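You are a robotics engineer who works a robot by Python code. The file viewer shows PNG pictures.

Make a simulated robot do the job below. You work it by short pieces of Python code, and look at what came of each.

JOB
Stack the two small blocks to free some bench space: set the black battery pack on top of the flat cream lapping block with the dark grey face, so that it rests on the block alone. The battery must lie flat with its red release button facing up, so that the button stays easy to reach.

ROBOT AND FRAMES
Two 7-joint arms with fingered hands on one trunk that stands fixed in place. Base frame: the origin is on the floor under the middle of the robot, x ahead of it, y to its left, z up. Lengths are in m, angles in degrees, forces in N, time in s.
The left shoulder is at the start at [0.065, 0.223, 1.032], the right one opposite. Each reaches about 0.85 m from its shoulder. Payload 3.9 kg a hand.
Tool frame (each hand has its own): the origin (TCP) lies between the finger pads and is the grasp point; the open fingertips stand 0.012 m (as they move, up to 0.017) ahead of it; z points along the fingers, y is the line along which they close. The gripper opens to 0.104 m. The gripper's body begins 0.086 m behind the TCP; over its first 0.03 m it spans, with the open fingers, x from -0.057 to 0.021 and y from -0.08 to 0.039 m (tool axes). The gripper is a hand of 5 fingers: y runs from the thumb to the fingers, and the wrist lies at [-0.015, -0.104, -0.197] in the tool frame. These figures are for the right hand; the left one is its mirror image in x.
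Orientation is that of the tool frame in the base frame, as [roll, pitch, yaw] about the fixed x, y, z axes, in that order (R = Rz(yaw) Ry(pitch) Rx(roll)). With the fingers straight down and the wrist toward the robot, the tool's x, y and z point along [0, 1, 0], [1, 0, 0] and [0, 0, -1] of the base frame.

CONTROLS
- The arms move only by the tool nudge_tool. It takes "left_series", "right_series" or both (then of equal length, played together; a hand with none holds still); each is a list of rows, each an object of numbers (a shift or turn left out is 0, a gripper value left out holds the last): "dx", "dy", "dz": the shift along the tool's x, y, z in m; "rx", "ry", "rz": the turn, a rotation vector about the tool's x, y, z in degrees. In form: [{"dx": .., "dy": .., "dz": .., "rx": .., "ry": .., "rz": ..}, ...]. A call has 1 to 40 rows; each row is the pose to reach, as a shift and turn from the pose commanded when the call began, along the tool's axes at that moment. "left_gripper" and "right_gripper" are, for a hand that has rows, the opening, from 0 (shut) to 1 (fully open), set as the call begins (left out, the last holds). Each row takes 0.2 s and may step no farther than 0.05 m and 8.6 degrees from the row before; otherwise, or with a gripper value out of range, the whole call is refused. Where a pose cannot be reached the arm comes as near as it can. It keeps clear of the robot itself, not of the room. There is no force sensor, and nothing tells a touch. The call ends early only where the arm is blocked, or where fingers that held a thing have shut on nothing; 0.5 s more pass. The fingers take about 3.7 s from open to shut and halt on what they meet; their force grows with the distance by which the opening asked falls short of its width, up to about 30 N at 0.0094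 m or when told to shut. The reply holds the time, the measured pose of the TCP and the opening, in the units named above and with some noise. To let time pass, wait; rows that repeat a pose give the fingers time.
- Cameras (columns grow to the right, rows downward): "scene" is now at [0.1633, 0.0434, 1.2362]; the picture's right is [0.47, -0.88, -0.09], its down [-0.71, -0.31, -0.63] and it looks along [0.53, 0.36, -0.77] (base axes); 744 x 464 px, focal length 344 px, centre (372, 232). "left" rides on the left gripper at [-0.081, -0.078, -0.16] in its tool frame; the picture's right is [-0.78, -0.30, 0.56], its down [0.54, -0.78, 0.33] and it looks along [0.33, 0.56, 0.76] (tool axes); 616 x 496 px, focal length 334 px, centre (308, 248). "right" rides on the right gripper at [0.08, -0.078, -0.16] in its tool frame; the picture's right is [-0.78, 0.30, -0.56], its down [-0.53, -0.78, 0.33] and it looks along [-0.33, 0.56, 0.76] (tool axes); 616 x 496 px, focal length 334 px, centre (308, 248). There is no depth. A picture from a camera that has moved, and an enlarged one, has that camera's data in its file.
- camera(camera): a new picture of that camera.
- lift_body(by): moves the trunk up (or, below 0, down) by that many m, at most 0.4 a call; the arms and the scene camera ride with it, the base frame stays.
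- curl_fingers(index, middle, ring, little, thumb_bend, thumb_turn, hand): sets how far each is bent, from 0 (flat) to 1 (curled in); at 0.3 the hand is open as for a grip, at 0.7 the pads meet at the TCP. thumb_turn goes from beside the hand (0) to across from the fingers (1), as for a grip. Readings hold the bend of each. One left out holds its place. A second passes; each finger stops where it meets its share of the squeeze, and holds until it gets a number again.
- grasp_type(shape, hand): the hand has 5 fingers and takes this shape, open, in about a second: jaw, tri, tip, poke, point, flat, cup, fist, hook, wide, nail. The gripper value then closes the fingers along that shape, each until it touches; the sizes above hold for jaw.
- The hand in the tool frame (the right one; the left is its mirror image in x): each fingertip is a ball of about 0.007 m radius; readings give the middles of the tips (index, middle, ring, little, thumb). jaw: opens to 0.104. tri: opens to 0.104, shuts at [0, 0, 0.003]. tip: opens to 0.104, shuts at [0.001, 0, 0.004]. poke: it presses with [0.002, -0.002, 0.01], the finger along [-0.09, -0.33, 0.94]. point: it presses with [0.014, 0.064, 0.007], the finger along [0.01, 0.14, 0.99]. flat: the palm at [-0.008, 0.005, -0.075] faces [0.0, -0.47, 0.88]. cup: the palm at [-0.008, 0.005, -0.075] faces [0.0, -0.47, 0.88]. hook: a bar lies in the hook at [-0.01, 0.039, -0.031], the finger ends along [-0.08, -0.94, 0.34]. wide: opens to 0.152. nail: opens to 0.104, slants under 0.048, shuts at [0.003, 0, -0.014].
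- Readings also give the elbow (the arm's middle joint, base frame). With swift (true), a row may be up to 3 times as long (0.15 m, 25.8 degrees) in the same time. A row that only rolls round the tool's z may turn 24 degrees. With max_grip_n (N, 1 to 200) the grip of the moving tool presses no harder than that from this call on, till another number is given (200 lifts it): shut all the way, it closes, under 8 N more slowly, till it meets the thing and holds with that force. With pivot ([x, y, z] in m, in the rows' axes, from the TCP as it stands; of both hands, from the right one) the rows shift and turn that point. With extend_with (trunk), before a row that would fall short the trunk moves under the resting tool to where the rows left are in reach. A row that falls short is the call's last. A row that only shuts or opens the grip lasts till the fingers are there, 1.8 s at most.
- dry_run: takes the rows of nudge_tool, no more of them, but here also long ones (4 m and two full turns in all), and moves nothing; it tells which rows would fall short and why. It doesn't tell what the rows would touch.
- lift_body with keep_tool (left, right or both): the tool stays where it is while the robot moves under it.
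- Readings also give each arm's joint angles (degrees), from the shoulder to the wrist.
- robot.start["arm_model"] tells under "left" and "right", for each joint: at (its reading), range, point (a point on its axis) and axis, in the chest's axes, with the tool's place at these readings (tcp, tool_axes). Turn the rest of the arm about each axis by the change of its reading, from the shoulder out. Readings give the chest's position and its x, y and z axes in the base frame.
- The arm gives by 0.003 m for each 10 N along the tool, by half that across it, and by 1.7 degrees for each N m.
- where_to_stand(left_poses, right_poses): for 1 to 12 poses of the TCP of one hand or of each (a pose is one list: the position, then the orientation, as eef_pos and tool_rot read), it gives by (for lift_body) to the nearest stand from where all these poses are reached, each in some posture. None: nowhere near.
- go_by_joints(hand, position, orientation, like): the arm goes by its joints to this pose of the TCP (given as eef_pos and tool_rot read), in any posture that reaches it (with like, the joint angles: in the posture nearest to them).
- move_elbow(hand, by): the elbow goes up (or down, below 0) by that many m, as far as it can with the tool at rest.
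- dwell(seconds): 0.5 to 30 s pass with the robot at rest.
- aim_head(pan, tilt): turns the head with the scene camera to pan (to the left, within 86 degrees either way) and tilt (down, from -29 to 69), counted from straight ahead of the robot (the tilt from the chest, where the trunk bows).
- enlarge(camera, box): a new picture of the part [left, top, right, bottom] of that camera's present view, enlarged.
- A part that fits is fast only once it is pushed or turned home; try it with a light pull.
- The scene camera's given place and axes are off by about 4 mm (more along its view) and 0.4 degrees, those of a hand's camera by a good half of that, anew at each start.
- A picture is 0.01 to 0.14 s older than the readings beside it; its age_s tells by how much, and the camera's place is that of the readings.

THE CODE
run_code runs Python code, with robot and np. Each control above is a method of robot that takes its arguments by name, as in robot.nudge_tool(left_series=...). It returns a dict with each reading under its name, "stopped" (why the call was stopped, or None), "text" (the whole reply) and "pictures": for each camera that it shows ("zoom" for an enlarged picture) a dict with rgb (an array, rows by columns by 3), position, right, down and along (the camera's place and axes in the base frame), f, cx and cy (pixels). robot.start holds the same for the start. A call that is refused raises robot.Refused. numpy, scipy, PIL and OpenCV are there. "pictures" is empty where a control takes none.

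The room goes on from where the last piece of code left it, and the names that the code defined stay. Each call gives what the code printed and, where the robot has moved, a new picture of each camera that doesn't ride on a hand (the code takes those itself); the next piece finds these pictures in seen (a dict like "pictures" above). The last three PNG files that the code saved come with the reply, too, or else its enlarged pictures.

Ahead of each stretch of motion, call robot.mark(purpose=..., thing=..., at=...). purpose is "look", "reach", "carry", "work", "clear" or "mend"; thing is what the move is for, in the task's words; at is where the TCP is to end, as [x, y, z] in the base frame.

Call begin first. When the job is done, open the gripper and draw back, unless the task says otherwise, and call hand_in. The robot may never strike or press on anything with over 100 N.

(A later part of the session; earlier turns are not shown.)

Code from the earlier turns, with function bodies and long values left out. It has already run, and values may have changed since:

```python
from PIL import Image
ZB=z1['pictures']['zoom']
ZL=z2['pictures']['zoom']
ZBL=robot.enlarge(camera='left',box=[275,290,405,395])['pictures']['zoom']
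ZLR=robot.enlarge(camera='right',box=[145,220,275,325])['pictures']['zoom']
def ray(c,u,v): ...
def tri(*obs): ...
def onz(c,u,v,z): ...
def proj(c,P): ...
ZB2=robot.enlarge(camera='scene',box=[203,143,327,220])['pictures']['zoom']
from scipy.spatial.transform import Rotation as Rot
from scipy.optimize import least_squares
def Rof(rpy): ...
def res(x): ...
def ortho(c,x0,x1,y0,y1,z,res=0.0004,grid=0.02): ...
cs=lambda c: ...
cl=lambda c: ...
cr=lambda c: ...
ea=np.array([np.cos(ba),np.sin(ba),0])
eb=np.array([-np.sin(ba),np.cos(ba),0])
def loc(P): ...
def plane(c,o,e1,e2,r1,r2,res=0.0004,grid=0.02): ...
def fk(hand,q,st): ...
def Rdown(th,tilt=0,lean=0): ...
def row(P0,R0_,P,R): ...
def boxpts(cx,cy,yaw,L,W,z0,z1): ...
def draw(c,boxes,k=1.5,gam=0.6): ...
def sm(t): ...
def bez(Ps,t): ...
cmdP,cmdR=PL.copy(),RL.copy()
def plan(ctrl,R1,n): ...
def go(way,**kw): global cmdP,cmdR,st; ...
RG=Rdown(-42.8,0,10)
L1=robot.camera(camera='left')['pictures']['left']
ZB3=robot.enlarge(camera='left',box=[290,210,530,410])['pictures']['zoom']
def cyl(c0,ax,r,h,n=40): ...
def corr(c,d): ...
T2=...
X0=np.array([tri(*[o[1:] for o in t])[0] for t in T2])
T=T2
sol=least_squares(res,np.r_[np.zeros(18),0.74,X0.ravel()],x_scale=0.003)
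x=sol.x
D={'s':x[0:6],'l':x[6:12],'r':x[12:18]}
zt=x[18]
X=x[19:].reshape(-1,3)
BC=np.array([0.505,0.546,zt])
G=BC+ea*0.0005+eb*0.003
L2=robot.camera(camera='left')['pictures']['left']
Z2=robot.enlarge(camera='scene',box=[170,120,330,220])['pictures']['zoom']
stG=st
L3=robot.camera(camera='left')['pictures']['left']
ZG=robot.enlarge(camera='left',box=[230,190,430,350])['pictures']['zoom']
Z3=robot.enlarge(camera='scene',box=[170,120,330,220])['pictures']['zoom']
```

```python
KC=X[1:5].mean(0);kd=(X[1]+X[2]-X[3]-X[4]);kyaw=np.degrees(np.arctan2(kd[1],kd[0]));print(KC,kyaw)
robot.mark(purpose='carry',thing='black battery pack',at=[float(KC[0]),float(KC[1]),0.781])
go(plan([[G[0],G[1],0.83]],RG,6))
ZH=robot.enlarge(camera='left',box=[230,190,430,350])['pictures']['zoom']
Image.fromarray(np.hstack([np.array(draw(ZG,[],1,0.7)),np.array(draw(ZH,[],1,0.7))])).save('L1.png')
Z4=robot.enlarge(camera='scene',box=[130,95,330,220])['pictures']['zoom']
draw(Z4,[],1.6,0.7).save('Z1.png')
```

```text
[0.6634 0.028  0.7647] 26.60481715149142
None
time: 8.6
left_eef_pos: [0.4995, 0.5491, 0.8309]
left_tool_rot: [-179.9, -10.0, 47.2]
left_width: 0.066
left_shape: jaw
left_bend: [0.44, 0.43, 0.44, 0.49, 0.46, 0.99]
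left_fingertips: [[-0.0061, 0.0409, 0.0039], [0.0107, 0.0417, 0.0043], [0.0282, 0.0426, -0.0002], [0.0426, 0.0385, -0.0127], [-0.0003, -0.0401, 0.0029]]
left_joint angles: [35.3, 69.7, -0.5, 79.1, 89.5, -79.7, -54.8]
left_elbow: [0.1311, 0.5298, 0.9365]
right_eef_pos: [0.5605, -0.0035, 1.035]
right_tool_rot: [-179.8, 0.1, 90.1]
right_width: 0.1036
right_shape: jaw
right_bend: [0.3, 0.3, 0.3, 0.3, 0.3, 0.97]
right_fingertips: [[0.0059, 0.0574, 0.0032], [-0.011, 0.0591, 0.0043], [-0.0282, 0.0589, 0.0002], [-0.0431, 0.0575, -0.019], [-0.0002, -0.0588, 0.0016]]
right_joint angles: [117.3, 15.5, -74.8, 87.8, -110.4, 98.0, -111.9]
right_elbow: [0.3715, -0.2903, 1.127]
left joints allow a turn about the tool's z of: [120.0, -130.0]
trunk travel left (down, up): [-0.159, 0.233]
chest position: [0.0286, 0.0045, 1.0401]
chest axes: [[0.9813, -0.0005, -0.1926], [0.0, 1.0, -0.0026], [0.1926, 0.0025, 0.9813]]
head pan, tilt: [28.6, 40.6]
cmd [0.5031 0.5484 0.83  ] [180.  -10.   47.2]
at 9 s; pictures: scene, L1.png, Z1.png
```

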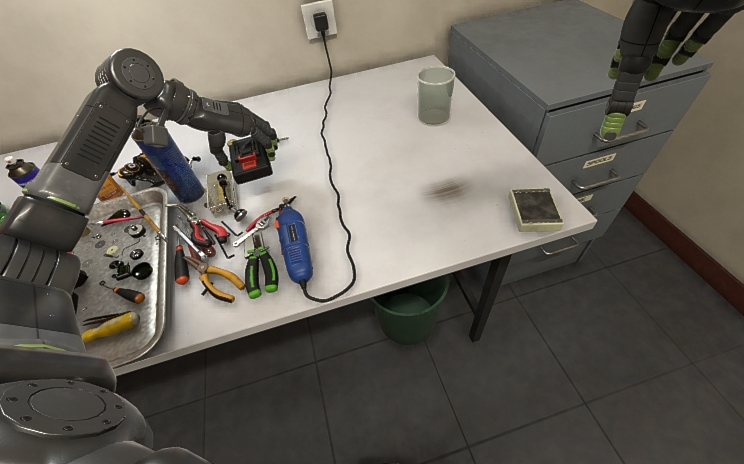

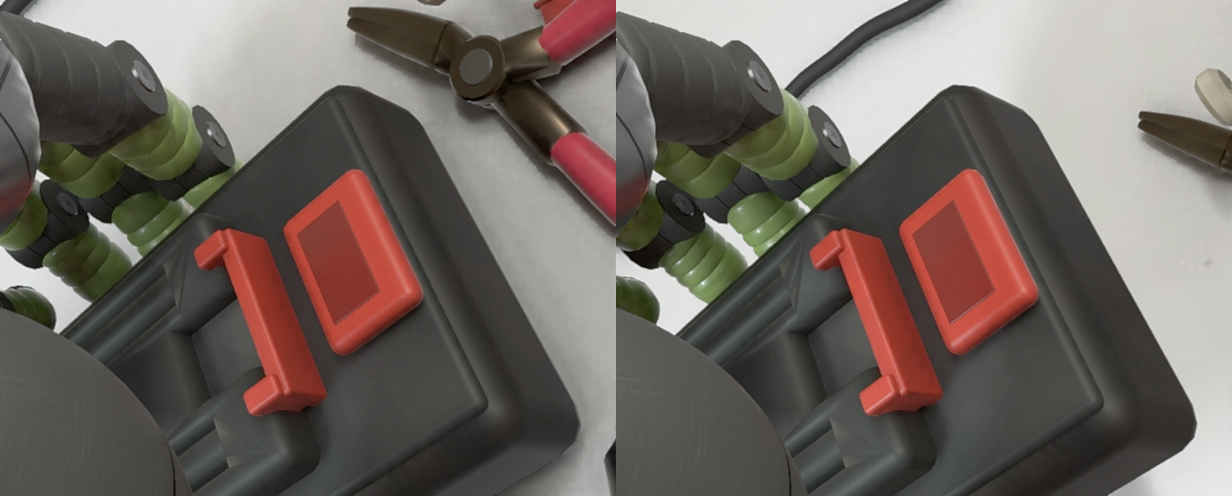

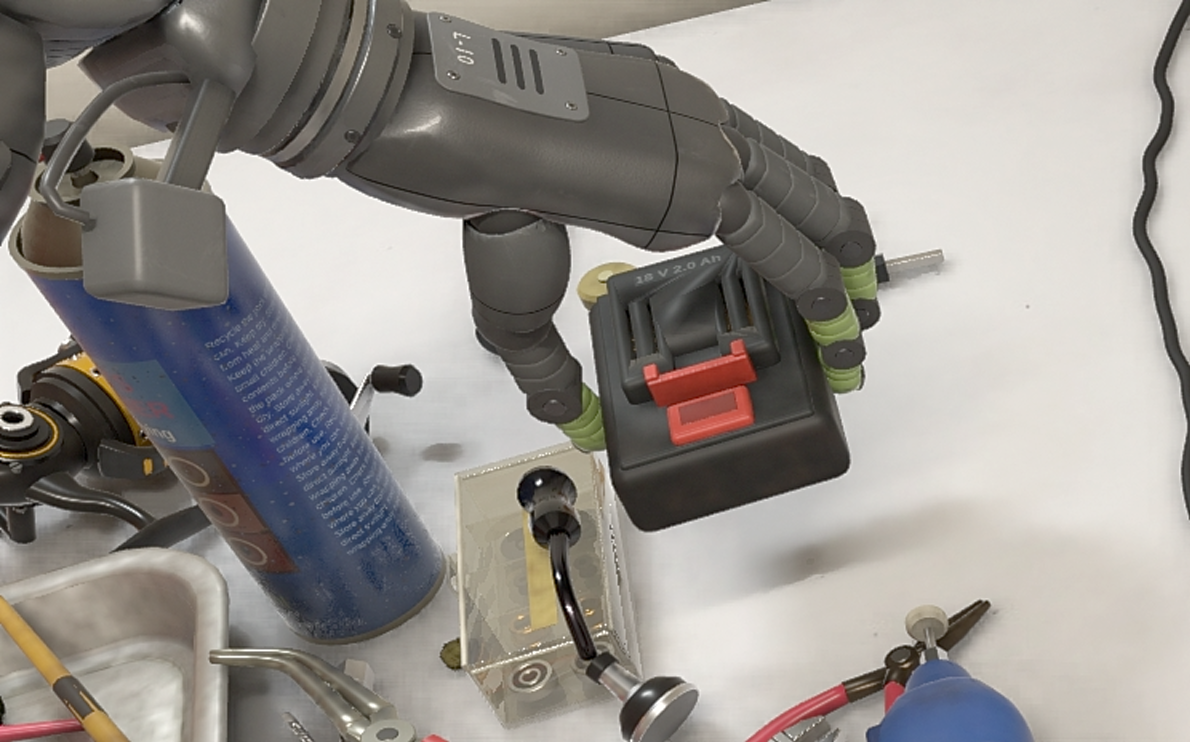

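```python
# battery model frame: origin at bottom centre
O=BC+ea*0.0015+eb*0.002
MB={i:np.array([(X[i]-O)@ea,(X[i]-O)@eb,X[i][2]-zt]) for i in(6,7,8,9,10,11,14,15,19,20)}
obs={6:(341,352),7:(285,225),8:(353,169),9:(418,294),10:(252,404),11:(198,254),19:(485,408),20:(325,102)}
def rb(p):
    R=Rof([0,0,p[2]]);return np.concatenate([proj(cl(ZG),np.array([p[0],p[1],zt+p[3]])+R@MB[i])-uv for i,uv in obs.items()])
f=least_squares(rb,[0.504,0.549,47,0]);print(f.x,np.abs(f.fun).max())
Pg=np.array(stG['left_eef_pos']);Rg=Rof(stG['left_tool_rot'])
tB=Rg.T@(np.array([f.x[0],f.x[1],zt])-Pg);RB=Rg.T@Rof([0,0,f.x[2]]);print(tB)
dyaw=kyaw-f.x[2]
RP=Rof([0,0,dyaw])@RG
PP=np.array([KC[0],KC[1],KC[2]])-RP@tB;print(PP,dyaw)
H=PP+[0,0,0.025]
way=plan([[0.56,0.40,0.86],[PP[0],PP[1]+0.03,0.85],H],RP,18)
print(np.array([w[0] for w in way]));print(np.linalg.norm(np.diff([w[0] for w in way],axis=0),axis=1).max())
Rr=Rof(st['right_tool_rot']);Pr=np.array(st['right_eef_pos'])
rp=np.array([Pr+Rr@np.array(q) for q in st['right_fingertips']+[[0.08,-0.078,-0.16],[0.02,0,-0.08]]])
print('wrist',min(np.linalg.norm(rp-(w[0]+w[1]@[0.015,-0.104,-0.197]),axis=1).min() for w in way),'cam',min(np.linalg.norm(rp-(w[0]+w[1]@[-0.081,-0.078,-0.16]),axis=1).min() for w in way))
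print(robot.dry_run(left_series=[row(cmdP,cmdR,*w) for w in way+[(PP,RP)]])['text'])
```

```text
[ 0.5022  0.5503 48.4376 -0.0008] 5.260146149581658
[-0.0012 -0.0008  0.0174]
[0.6621 0.0265 0.7821] -21.832749041967343
[[0.5047 0.5444 0.8308]
 [0.5091 0.5325 0.8329]
 [0.5165 0.5124 0.836 ]
 [0.5265 0.4839 0.8395]
 [0.5392 0.447  0.8428]
 [0.5539 0.4025 0.8454]
 [0.5702 0.352  0.847 ]
 [0.5872 0.2979 0.8472]
 [0.6039 0.2431 0.8459]
 [0.6195 0.1907 0.8431]
 [0.6331 0.1437 0.8389]
 [0.6441 0.1042 0.8337]
 [0.6522 0.0735 0.8278]
 [0.6575 0.0518 0.8217]
 [0.6605 0.0381 0.8161]
 [0.6617 0.0307 0.8114]
 [0.6621 0.0274 0.8082]
 [0.6621 0.0265 0.8071]]
0.05731397419186826
wrist 0.11456916531895112 cam 0.10081802831167883
every row is in reach
left fingertips at the last pose, as now bent (base frame): [[0.673, -0.014, 0.779], [0.689, -0.007, 0.782], [0.703, -0.001, 0.788], [0.713, 0.008, 0.804], [0.644, 0.062, 0.781]]
at 9 s; pictures: scene
```

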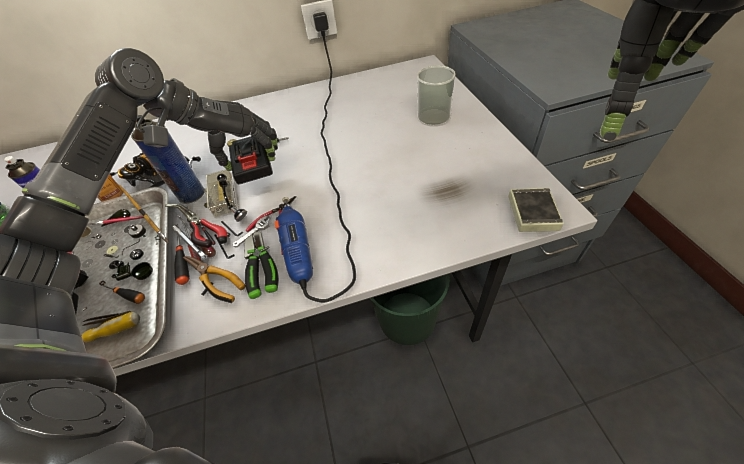

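```python
way=plan([[0.56,0.40,0.86],[PP[0],PP[1]+0.03,0.85],H],RP,22)
go(way)
L5=robot.camera(camera='left')['pictures']['left']
draw(L5,[],2,0.8).save('L1.png')
Z5=robot.enlarge(camera='scene',box=[470,150,620,245])['pictures']['zoom']
draw(Z5,[],1.6,0.7).save('Z1.png')
R5=robot.enlarge(camera='right',box=[135,200,305,340])['pictures']['zoom']
draw(R5,[],2,0.7).save('R1.png')
```

```text
None
time: 13.3
left_eef_pos: [0.6606, 0.0258, 0.8092]
left_tool_rot: [-180.0, -9.9, 25.2]
left_width: 0.066
left_shape: jaw
left_bend: [0.44, 0.43, 0.44, 0.49, 0.46, 1.0]
left_fingertips: [[-0.0061, 0.0409, 0.0039], [0.0107, 0.0417, 0.0043], [0.0282, 0.0426, -0.0002], [0.0426, 0.0385, -0.0127], [-0.0003, -0.0401, 0.0029]]
left_joint angles: [74.2, 10.6, -42.5, 68.8, 55.7, -76.5, -30.2]
left_elbow: [0.3592, 0.2679, 0.8988]
right_eef_pos: [0.5597, -0.0034, 1.035]
right_tool_rot: [-179.8, 0.1, 90.1]
right_width: 0.1036
right_shape: jaw
right_bend: [0.3, 0.3, 0.3, 0.3, 0.3, 0.97]
right_fingertips: [[0.0059, 0.0574, 0.0032], [-0.011, 0.0591, 0.0043], [-0.0282, 0.0589, 0.0002], [-0.0431, 0.0575, -0.019], [-0.0002, -0.0588, 0.0016]]
right_joint angles: [117.4, 15.3, -74.8, 87.8, -110.4, 98.2, -111.6]
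right_elbow: [0.3714, -0.2894, 1.1306]
left joints allow a turn about the tool's z of: [40.0, -150.0]
trunk travel left (down, up): [-0.159, 0.233]
chest position: [0.0295, 0.0005, 1.0418]
chest axes: [[0.981, 0.0, -0.1939], [0.0, 1.0, -0.0002], [0.1939, 0.0002, 0.981]]
head pan, tilt: [28.6, 40.6]
cmd [0.6621 0.0265 0.8071] [180.     -10.      25.3673]
at 13 s; pictures: scene, L1.png, Z1.png, R1.png
```

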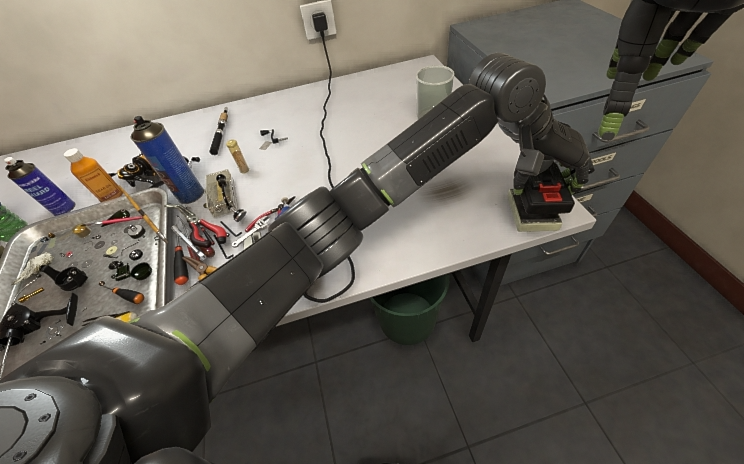

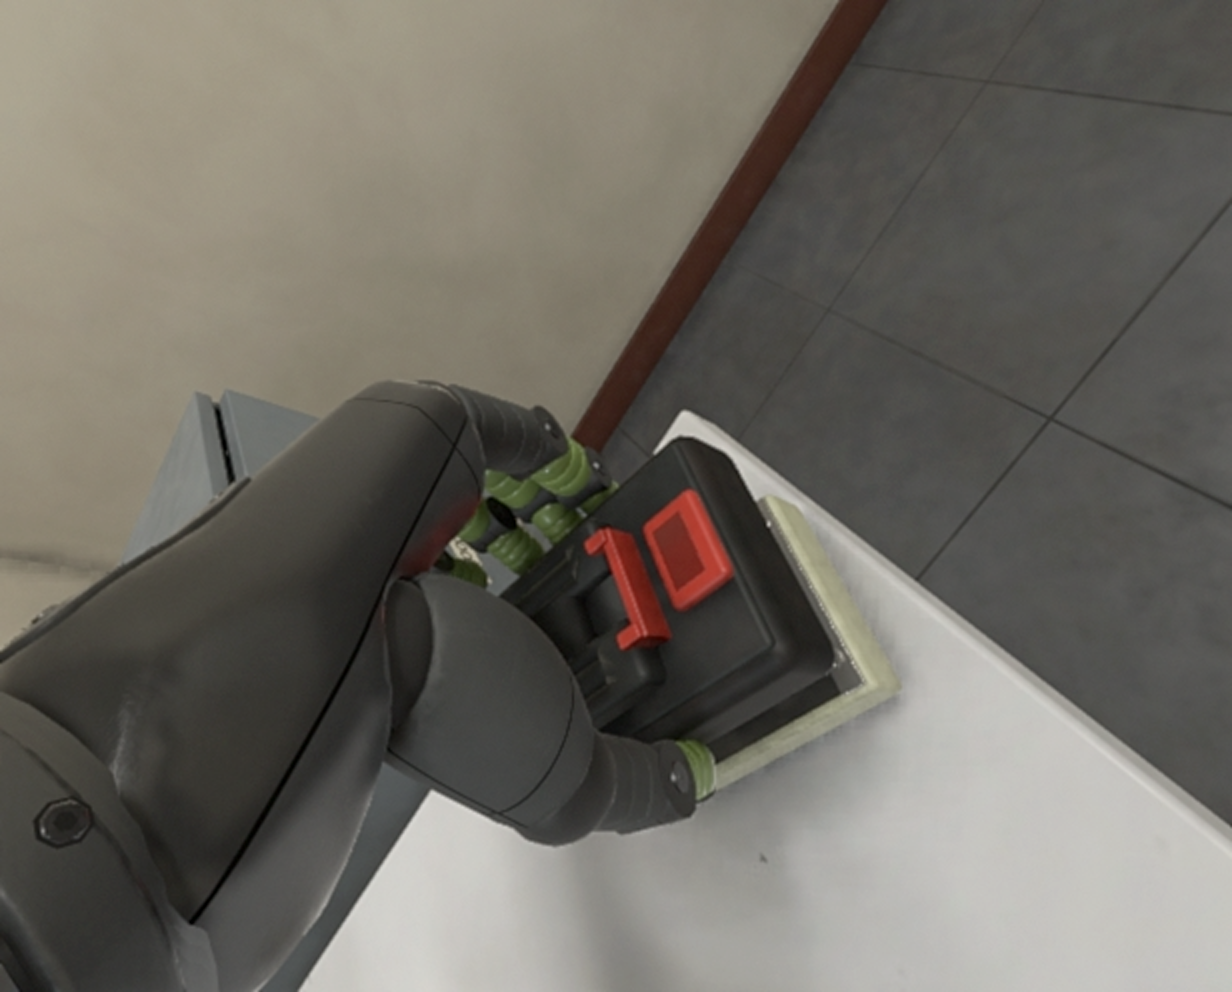

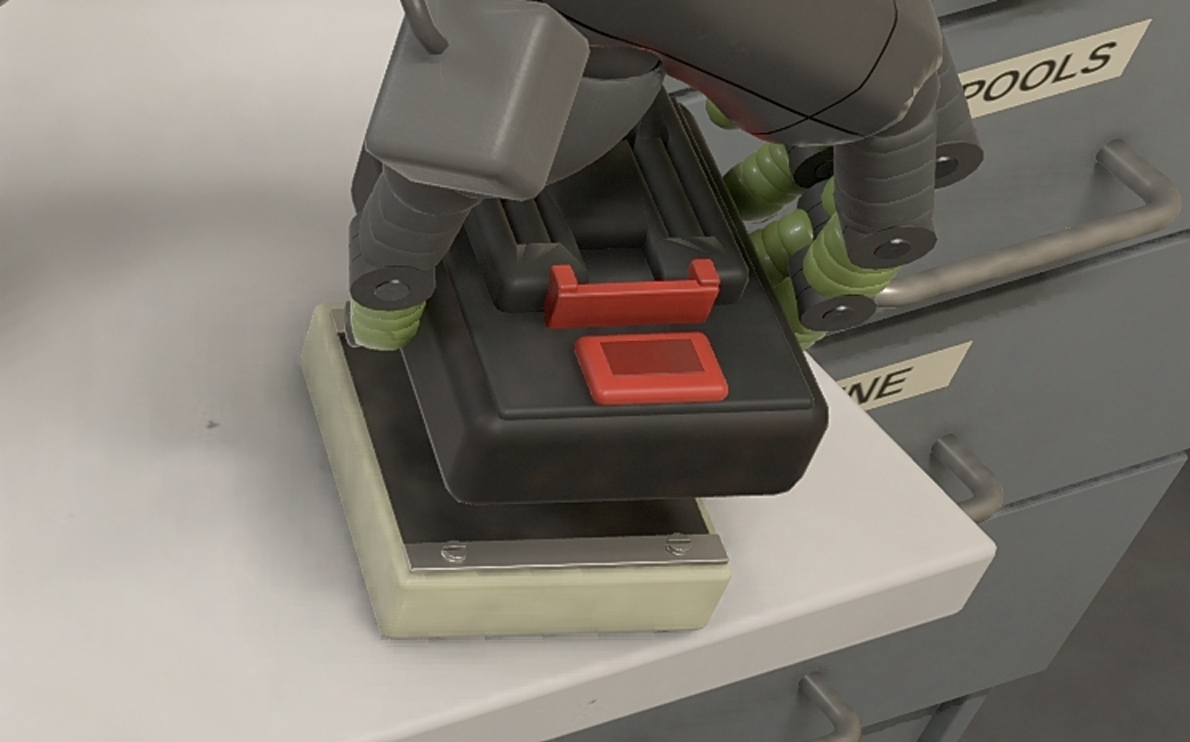

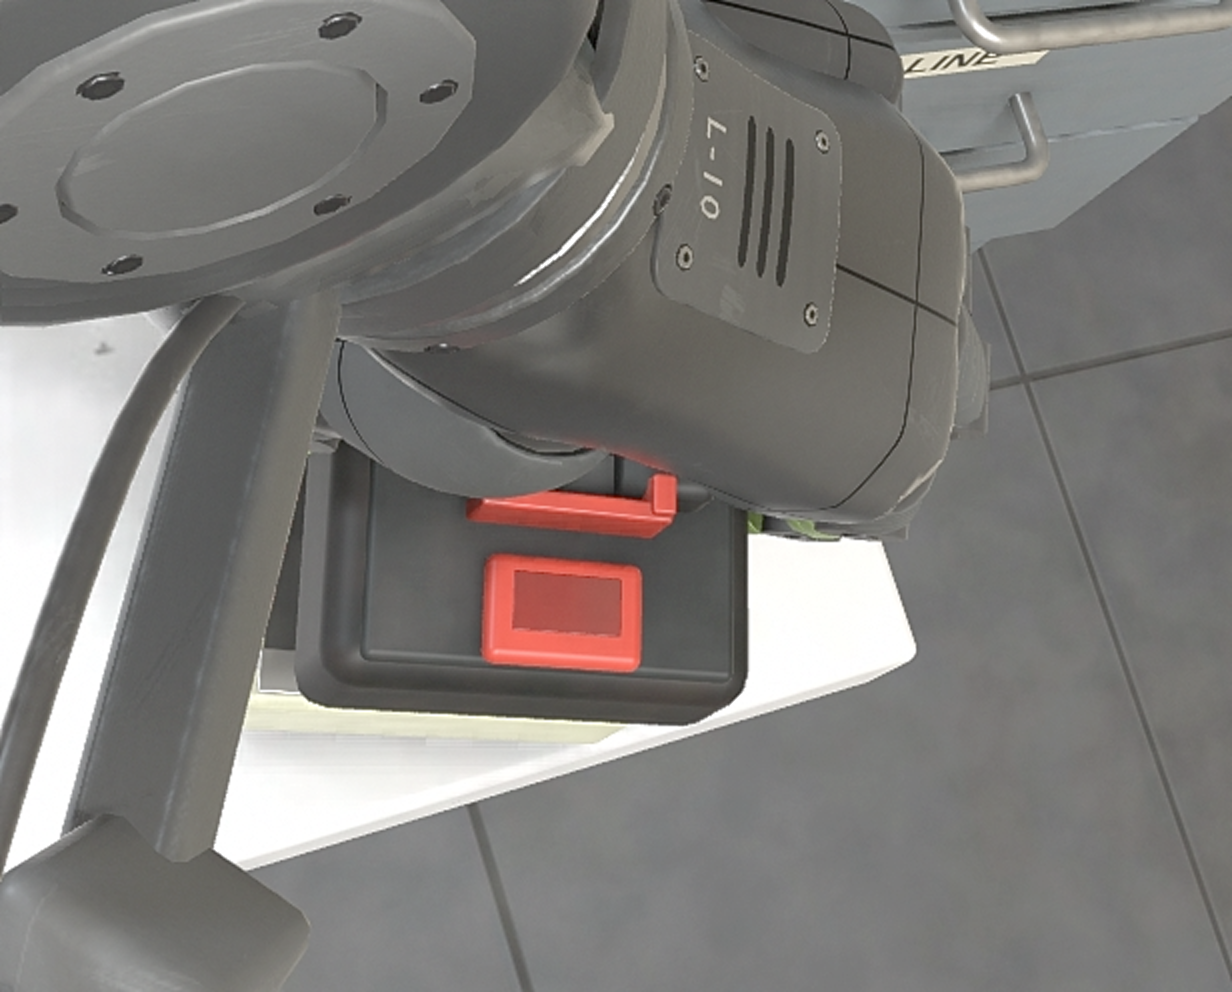

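```python
Pn=np.array(st['left_eef_pos']);Rn=Rof(st['left_tool_rot'])
Ob=Pn+Rn@tB;Rb=Rn@RB;print('battery bottom centre',Ob,Rot.from_matrix(Rb).as_euler('xyz',degrees=True))
k=1.6
for i,a,b,c_ in[(19,(501,414),(362,657),(773,645)),(20,(812,403),(734,675),(672,443))]:
    print(i,tri((cs(Z5),a[0]/k,a[1]/k),(cr(R5),b[0]/2,b[1]/2),(cl(L5),c_[0]/2,c_[1]/2)),Ob+Rb@MB[i])
print('speck',tri((cs(Z5),212/k,424/k),(cr(R5),103/2,349/2),(cl(L5),763/2,858/2)),X[0])
print('screw NL',tri((cs(Z5),454/k,550/k),(cr(ZLR),162,355),(cl(L5),836/2,660/2)),X[3])
print('strip NL',tri((cs(Z5),411/k,569/k),(cr(R5),260/2,690/2),(cl(L5),862/2,683/2)),tri((cs(ZL),276,312),(cr(ZLR),120,369)))
print('corner',tri((cs(Z5),995/k,547/k),(cr(R5),916/2,651/2),(cl(L5),684/2,410/2)),X[5])
```

```text
battery bottom centre [0.6619 0.0273 0.7918] [-0.1927  0.2041 26.4025]
19 (array([0.6087, 0.0347, 0.8172]), array([0.0009, 0.0004, 0.0009])) [0.6084 0.0347 0.8191]
20 (array([ 0.6373, -0.021 ,  0.8161]), array([0.0004, 0.0004, 0.0006])) [ 0.6356 -0.0199  0.8198]
speck (array([0.662 , 0.0948, 0.7392]), array([0.0007, 0.0001, 0.0008])) [0.6605 0.0939 0.7399]
screw NL (array([0.6198, 0.0335, 0.7635]), array([0.0007, 0.0009, 0.0016])) [0.6193 0.0328 0.7644]
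strip NL (array([0.614 , 0.0406, 0.76  ]), array([0.0007, 0.0005, 0.001 ])) (array([0.6111, 0.0402, 0.7632]), array([0.0001, 0.0001]))
corner (array([ 0.6951, -0.0767,  0.7359]), array([0.0003, 0.0007, 0.0007])) [ 0.6926 -0.0761  0.7393]
at 13 s; pictures: none, as the robot has not moved
```

```python
PD=cmdP+[0.002,0.001,-0.029]
robot.mark(purpose='carry',thing='black battery pack',at=[float(v) for v in PD])
go(plan([PD+[0,0,0.008],PD],RP,7))
ZP=robot.enlarge(camera='left',box=[230,190,430,350])['pictures']['zoom']
Image.fromarray(np.hstack([np.array(draw(ZH,[],1,0.7)),np.array(draw(ZP,[],1,0.7))])).save('L1.png')
Z6=robot.enlarge(camera='scene',box=[480,165,604,242])['pictures']['zoom']
draw(Z6,[],1.6,0.7).save('Z1.png')
L6=robot.enlarge(camera='left',box=[280,200,480,400])['pictures']['zoom']
draw(L6,[],1.6,0.7).save('R1.png')
```

```text
None
time: 15.3
left_eef_pos: [0.6623, 0.0255, 0.7809]
left_tool_rot: [-180.0, -9.9, 25.1]
left_width: 0.066
left_shape: jaw
left_bend: [0.44, 0.43, 0.44, 0.49, 0.46, 1.0]
left_fingertips: [[-0.0061, 0.0409, 0.0039], [0.0107, 0.0417, 0.0043], [0.0282, 0.0426, -0.0002], [0.0426, 0.0385, -0.0127], [-0.0003, -0.0401, 0.0029]]
left_joint angles: [71.8, 10.5, -43.0, 67.4, 55.0, -73.6, -32.0]
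left_elbow: [0.3545, 0.2714, 0.8856]
right_eef_pos: [0.5598, -0.0035, 1.035]
right_tool_rot: [-179.8, 0.1, 90.1]
right_width: 0.1036
right_shape: jaw
right_bend: [0.3, 0.3, 0.3, 0.3, 0.3, 0.97]
right_fingertips: [[0.0059, 0.0574, 0.0032], [-0.011, 0.0591, 0.0043], [-0.0282, 0.0589, 0.0002], [-0.0431, 0.0575, -0.019], [-0.0002, -0.0588, 0.0016]]
right_joint angles: [117.4, 15.3, -74.9, 87.8, -110.4, 98.2, -111.7]
right_elbow: [0.3714, -0.2894, 1.1306]
left joints allow a turn about the tool's z of: [40.0, -140.0]
trunk travel left (down, up): [-0.159, 0.233]
chest position: [0.0294, 0.0004, 1.0419]
chest axes: [[0.981, 0.0, -0.1938], [0.0, 1.0, -0.0001], [0.1938, 0.0001, 0.981]]
head pan, tilt: [28.6, 40.6]
cmd [0.6641 0.0275 0.7781] [180.     -10.      25.3673]
at 15 s; pictures: scene, L1.png, Z1.png, R1.png
```

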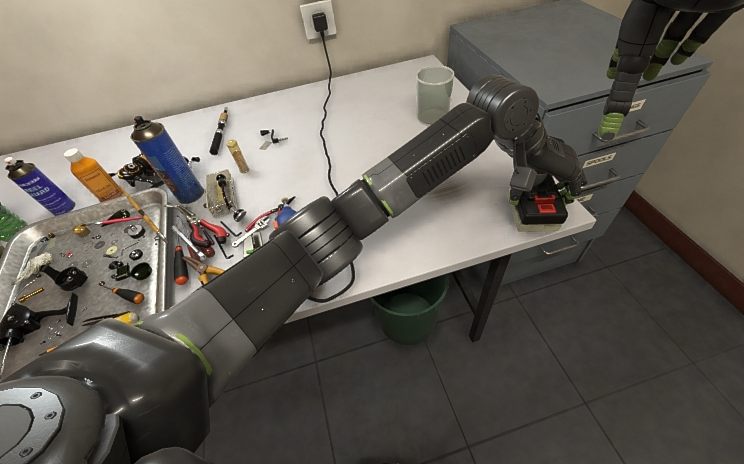

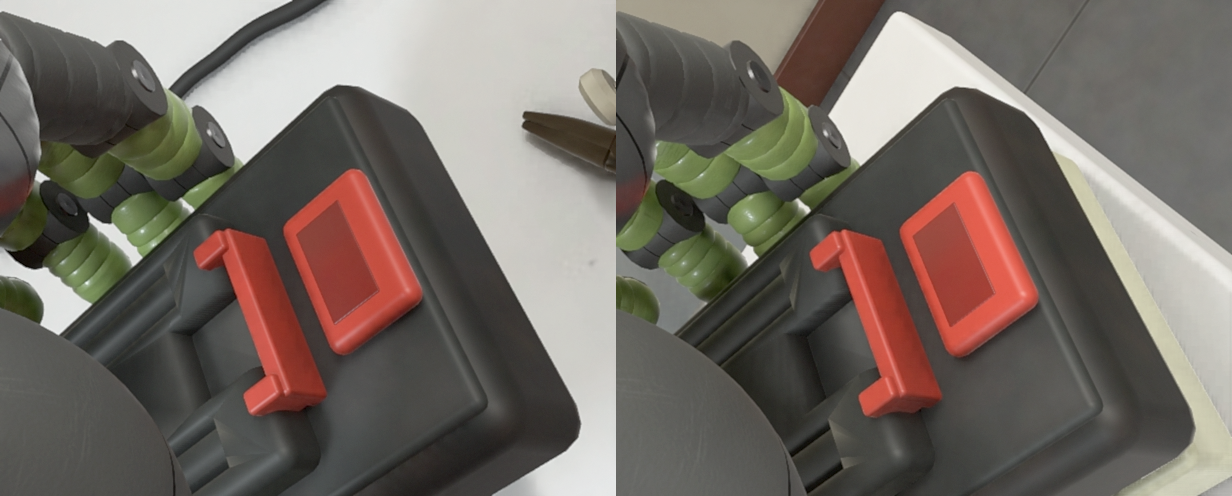

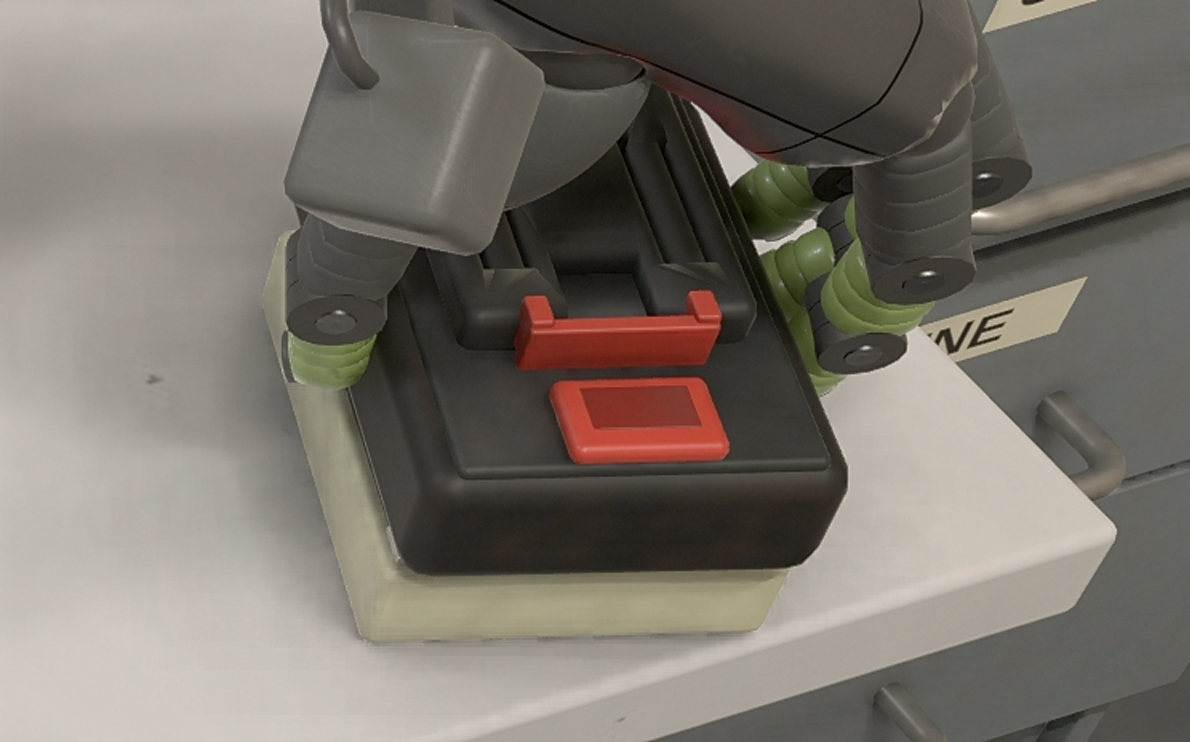

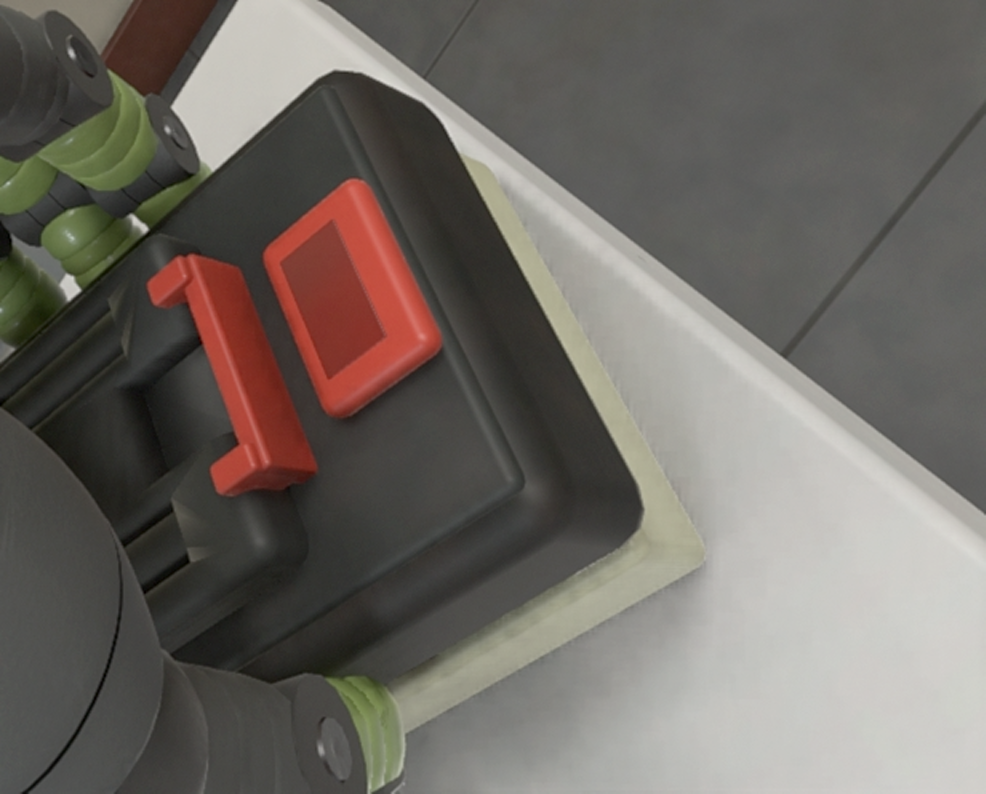

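```python
E=[0.58,0.19,0.90]
robot.mark(purpose='clear',thing='black battery pack',at=E)
way=plan([cmdP+[0,0,0.06],cmdP+[0,0,0.085],cmdP+[-0.005,0.03,0.10],E],RP,12)
print(np.array([w[0] for w in way]))
print('wrist',min(np.linalg.norm(rp-(w[0]+w[1]@[0.015,-0.104,-0.197]),axis=1).min() for w in way),'cam',min(np.linalg.norm(rp-(w[0]+w[1]@[-0.081,-0.078,-0.16]),axis=1).min() for w in way))
dr=robot.dry_run(left_series=[row(cmdP,cmdR,*w) for w in way])['text'];print(dr)
go([(cmdP,cmdR)],left_gripper=1.0)
if dr.startswith('every') and st['left_width']>0.09:
    go(way)
Z7=robot.enlarge(camera='scene',box=[480,165,604,242])['pictures']['zoom']
draw(Z7,[],1.6,0.7).save('Z1.png')
R7=robot.enlarge(camera='right',box=[135,200,305,340])['pictures']['zoom']
draw(R7,[],1.6,0.7).save('R1.png')
L7=robot.camera(camera='left')['pictures']['left']
draw(L7,[],1.6,0.8).save('L1.png')
```

```text
[[0.6641 0.0275 0.7827]
 [0.6641 0.0276 0.7947]
 [0.664  0.028  0.8108]
 [0.6635 0.0298 0.8279]
 [0.6617 0.0348 0.8438]
 [0.6576 0.0452 0.8576]
 [0.6495 0.0631 0.8691]
 [0.6367 0.0891 0.8788]
 [0.6196 0.1211 0.887 ]
 [0.6011 0.154  0.8937]
 [0.5861 0.1798 0.8983]
 [0.58   0.19   0.9   ]]
wrist 0.11437572602679494 cam 0.08351920772244861
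every row is in reach
left fingertips at the last pose, as now bent (base frame): [[0.591, 0.15, 0.897], [0.607, 0.156, 0.899], [0.621, 0.163, 0.906], [0.631, 0.172, 0.922], [0.562, 0.225, 0.898]]
None
time: 17.1
left_eef_pos: [0.6625, 0.0277, 0.7803]
left_tool_rot: [-180.0, -10.0, 25.1]
left_width: 0.0982
left_shape: jaw
left_bend: [0.3, 0.3, 0.3, 0.3, 0.34, 0.97]
left_fingertips: [[-0.0068, 0.0575, 0.0021], [0.0118, 0.0595, 0.0037], [0.0281, 0.0602, -0.0006], [0.0429, 0.0568, -0.0191], [-0.0002, -0.0596, 0.0]]
left_joint angles: [71.7, 10.6, -43.0, 67.5, 55.0, -73.5, -32.1]
left_elbow: [0.3545, 0.2704, 0.8875]
right_eef_pos: [0.5596, -0.0034, 1.035]
right_tool_rot: [-179.8, 0.1, 90.1]
right_width: 0.1036
right_shape: jaw
right_bend: [0.3, 0.3, 0.3, 0.3, 0.3, 0.97]
right_fingertips: [[0.0059, 0.0574, 0.0032], [-0.011, 0.0591, 0.0043], [-0.0282, 0.0589, 0.0002], [-0.0431, 0.0575, -0.019], [-0.0002, -0.0588, 0.0016]]
right_joint angles: [117.4, 15.2, -74.9, 87.8, -110.4, 98.2, -111.7]
right_elbow: [0.3714, -0.2894, 1.1306]
left joints allow a turn about the tool's z of: [40.0, -140.0]
trunk travel left (down, up): [-0.159, 0.233]
chest position: [0.029, 0.0004, 1.0419]
chest axes: [[0.9811, 0.0, -0.1933], [0.0, 1.0, -0.0001], [0.1933, 0.0001, 0.9811]]
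head pan, tilt: [28.6, 40.6]
cmd [0.6641 0.0275 0.7781] [180.     -10.      25.3673]
None
time: 20.3
left_eef_pos: [0.5774, 0.1886, 0.9011]
left_tool_rot: [-180.0, -9.9, 25.1]
left_width: 0.0982
left_shape: jaw
left_bend: [0.3, 0.3, 0.3, 0.3, 0.34, 0.97]
left_fingertips: [[-0.0068, 0.0575, 0.0021], [0.0118, 0.0595, 0.0037], [0.0281, 0.0602, -0.0006], [0.0429, 0.0568, -0.0191], [-0.0002, -0.0596, 0.0]]
left_joint angles: [71.6, 34.6, -29.8, 94.9, 71.7, -93.1, -27.8]
left_elbow: [0.3133, 0.3999, 0.9111]
right_eef_pos: [0.5601, -0.0026, 1.0343]
right_tool_rot: [-179.8, 0.1, 90.1]
right_width: 0.1036
right_shape: jaw
right_bend: [0.3, 0.3, 0.3, 0.3, 0.3, 0.97]
right_fingertips: [[0.0059, 0.0574, 0.0032], [-0.011, 0.0591, 0.0043], [-0.0282, 0.0589, 0.0002], [-0.0431, 0.0575, -0.019], [-0.0002, -0.0588, 0.0016]]
right_joint angles: [117.6, 15.2, -74.8, 87.7, -110.3, 98.3, -111.8]
right_elbow: [0.3736, -0.2912, 1.1287]
left joints allow a turn about the tool's z of: [140.0, -190.0]
trunk travel left (down, up): [-0.159, 0.233]
chest position: [0.0283, 0.0025, 1.04]
chest axes: [[0.9808, -0.0002, -0.1949], [0.0, 1.0, -0.001], [0.1949, 0.001, 0.9808]]
head pan, tilt: [28.6, 40.6]
cmd [0.58 0.19 0.9 ] [180.     -10.      25.3673]
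at 20 s; pictures: scene, Z1.png, R1.png, L1.png
```

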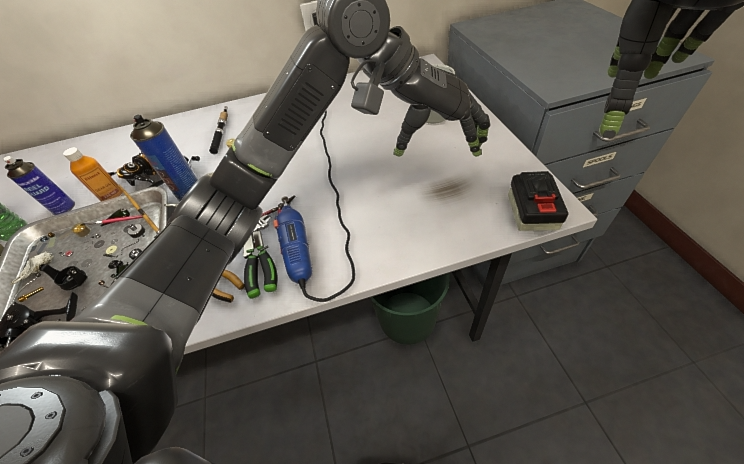

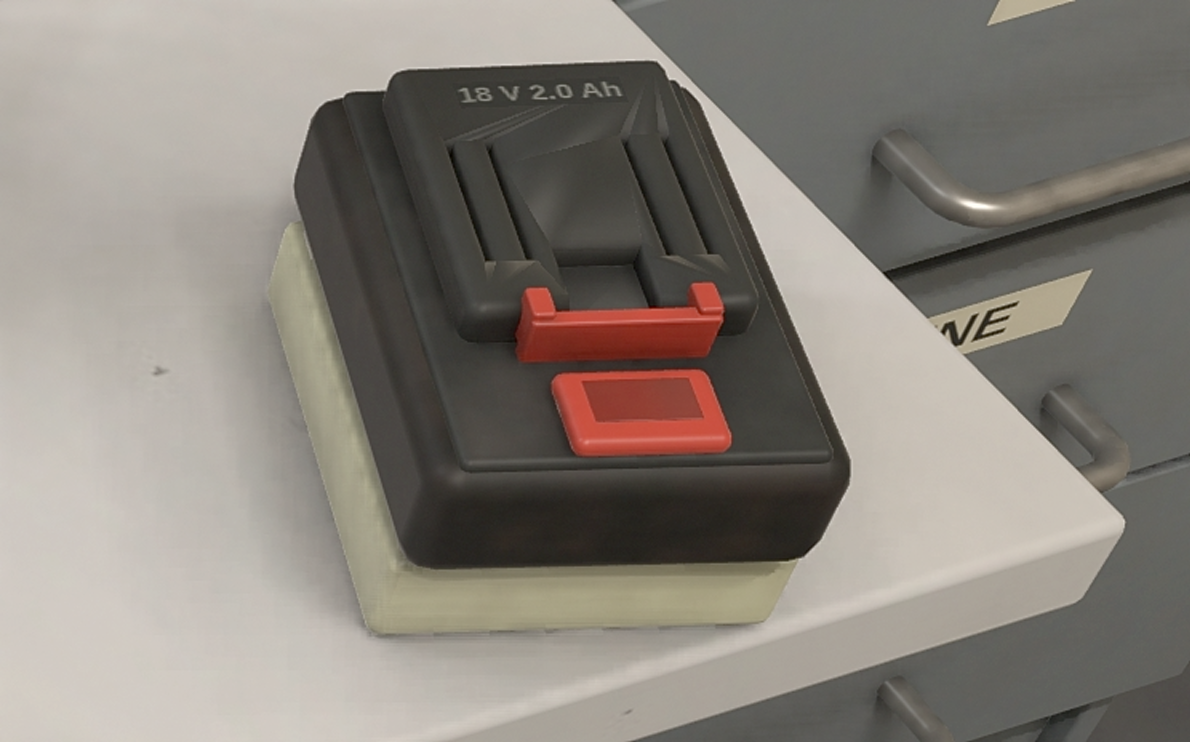

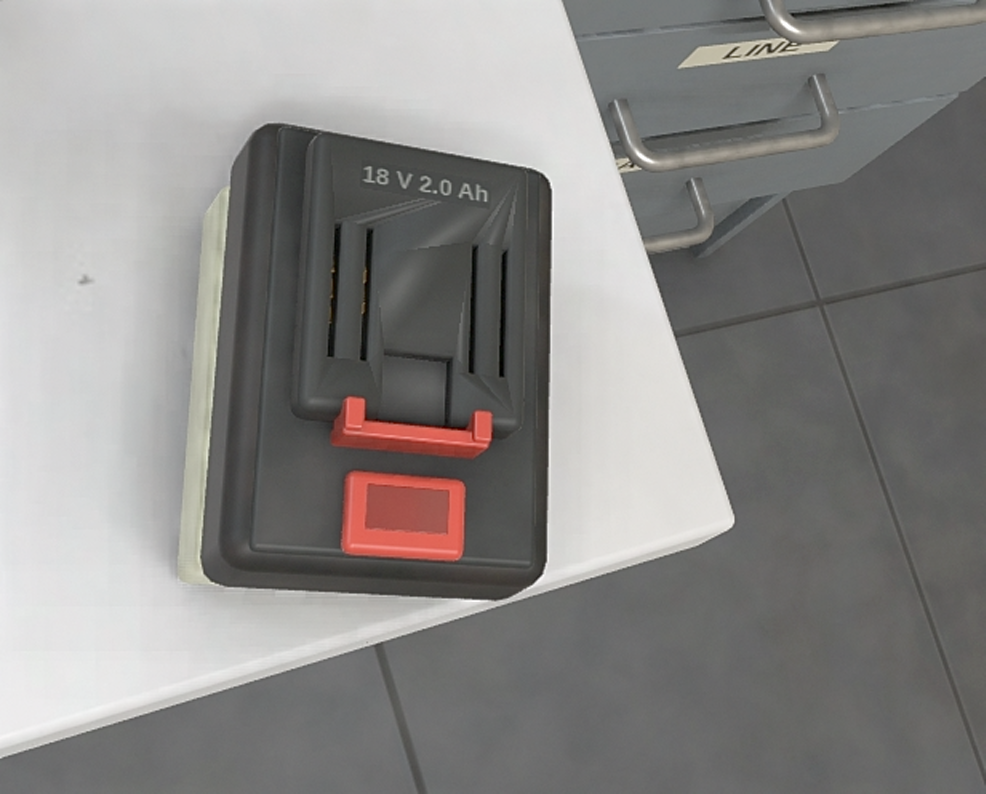

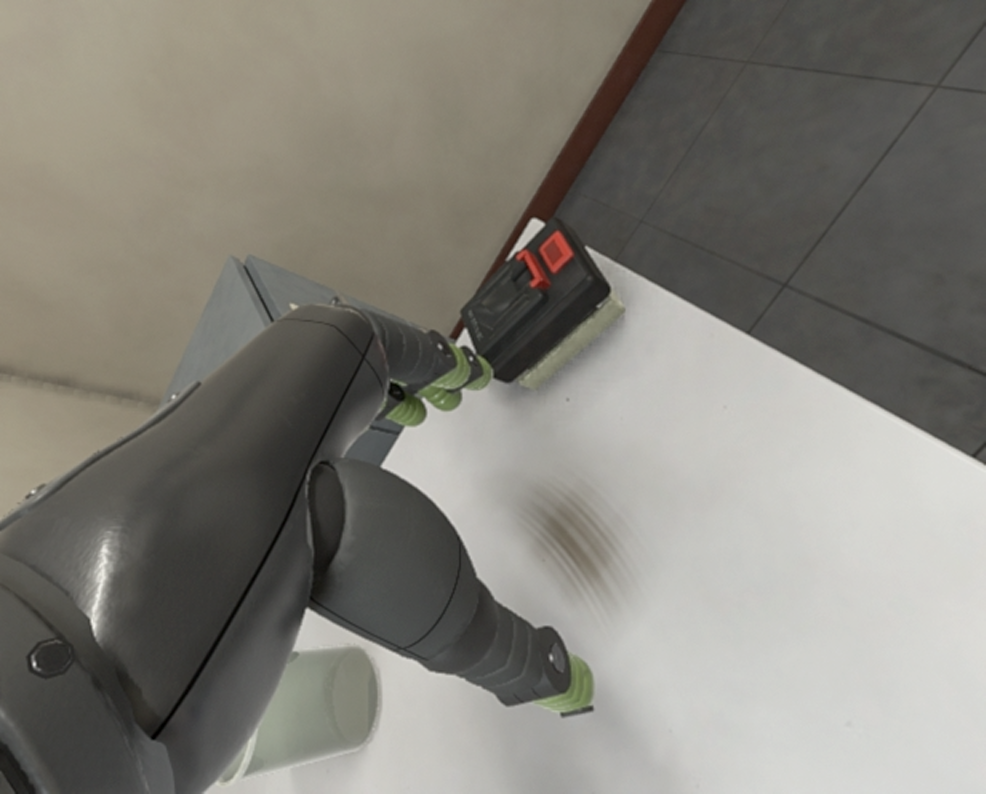

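Request:
hand_in()

```text
Handed in.
```

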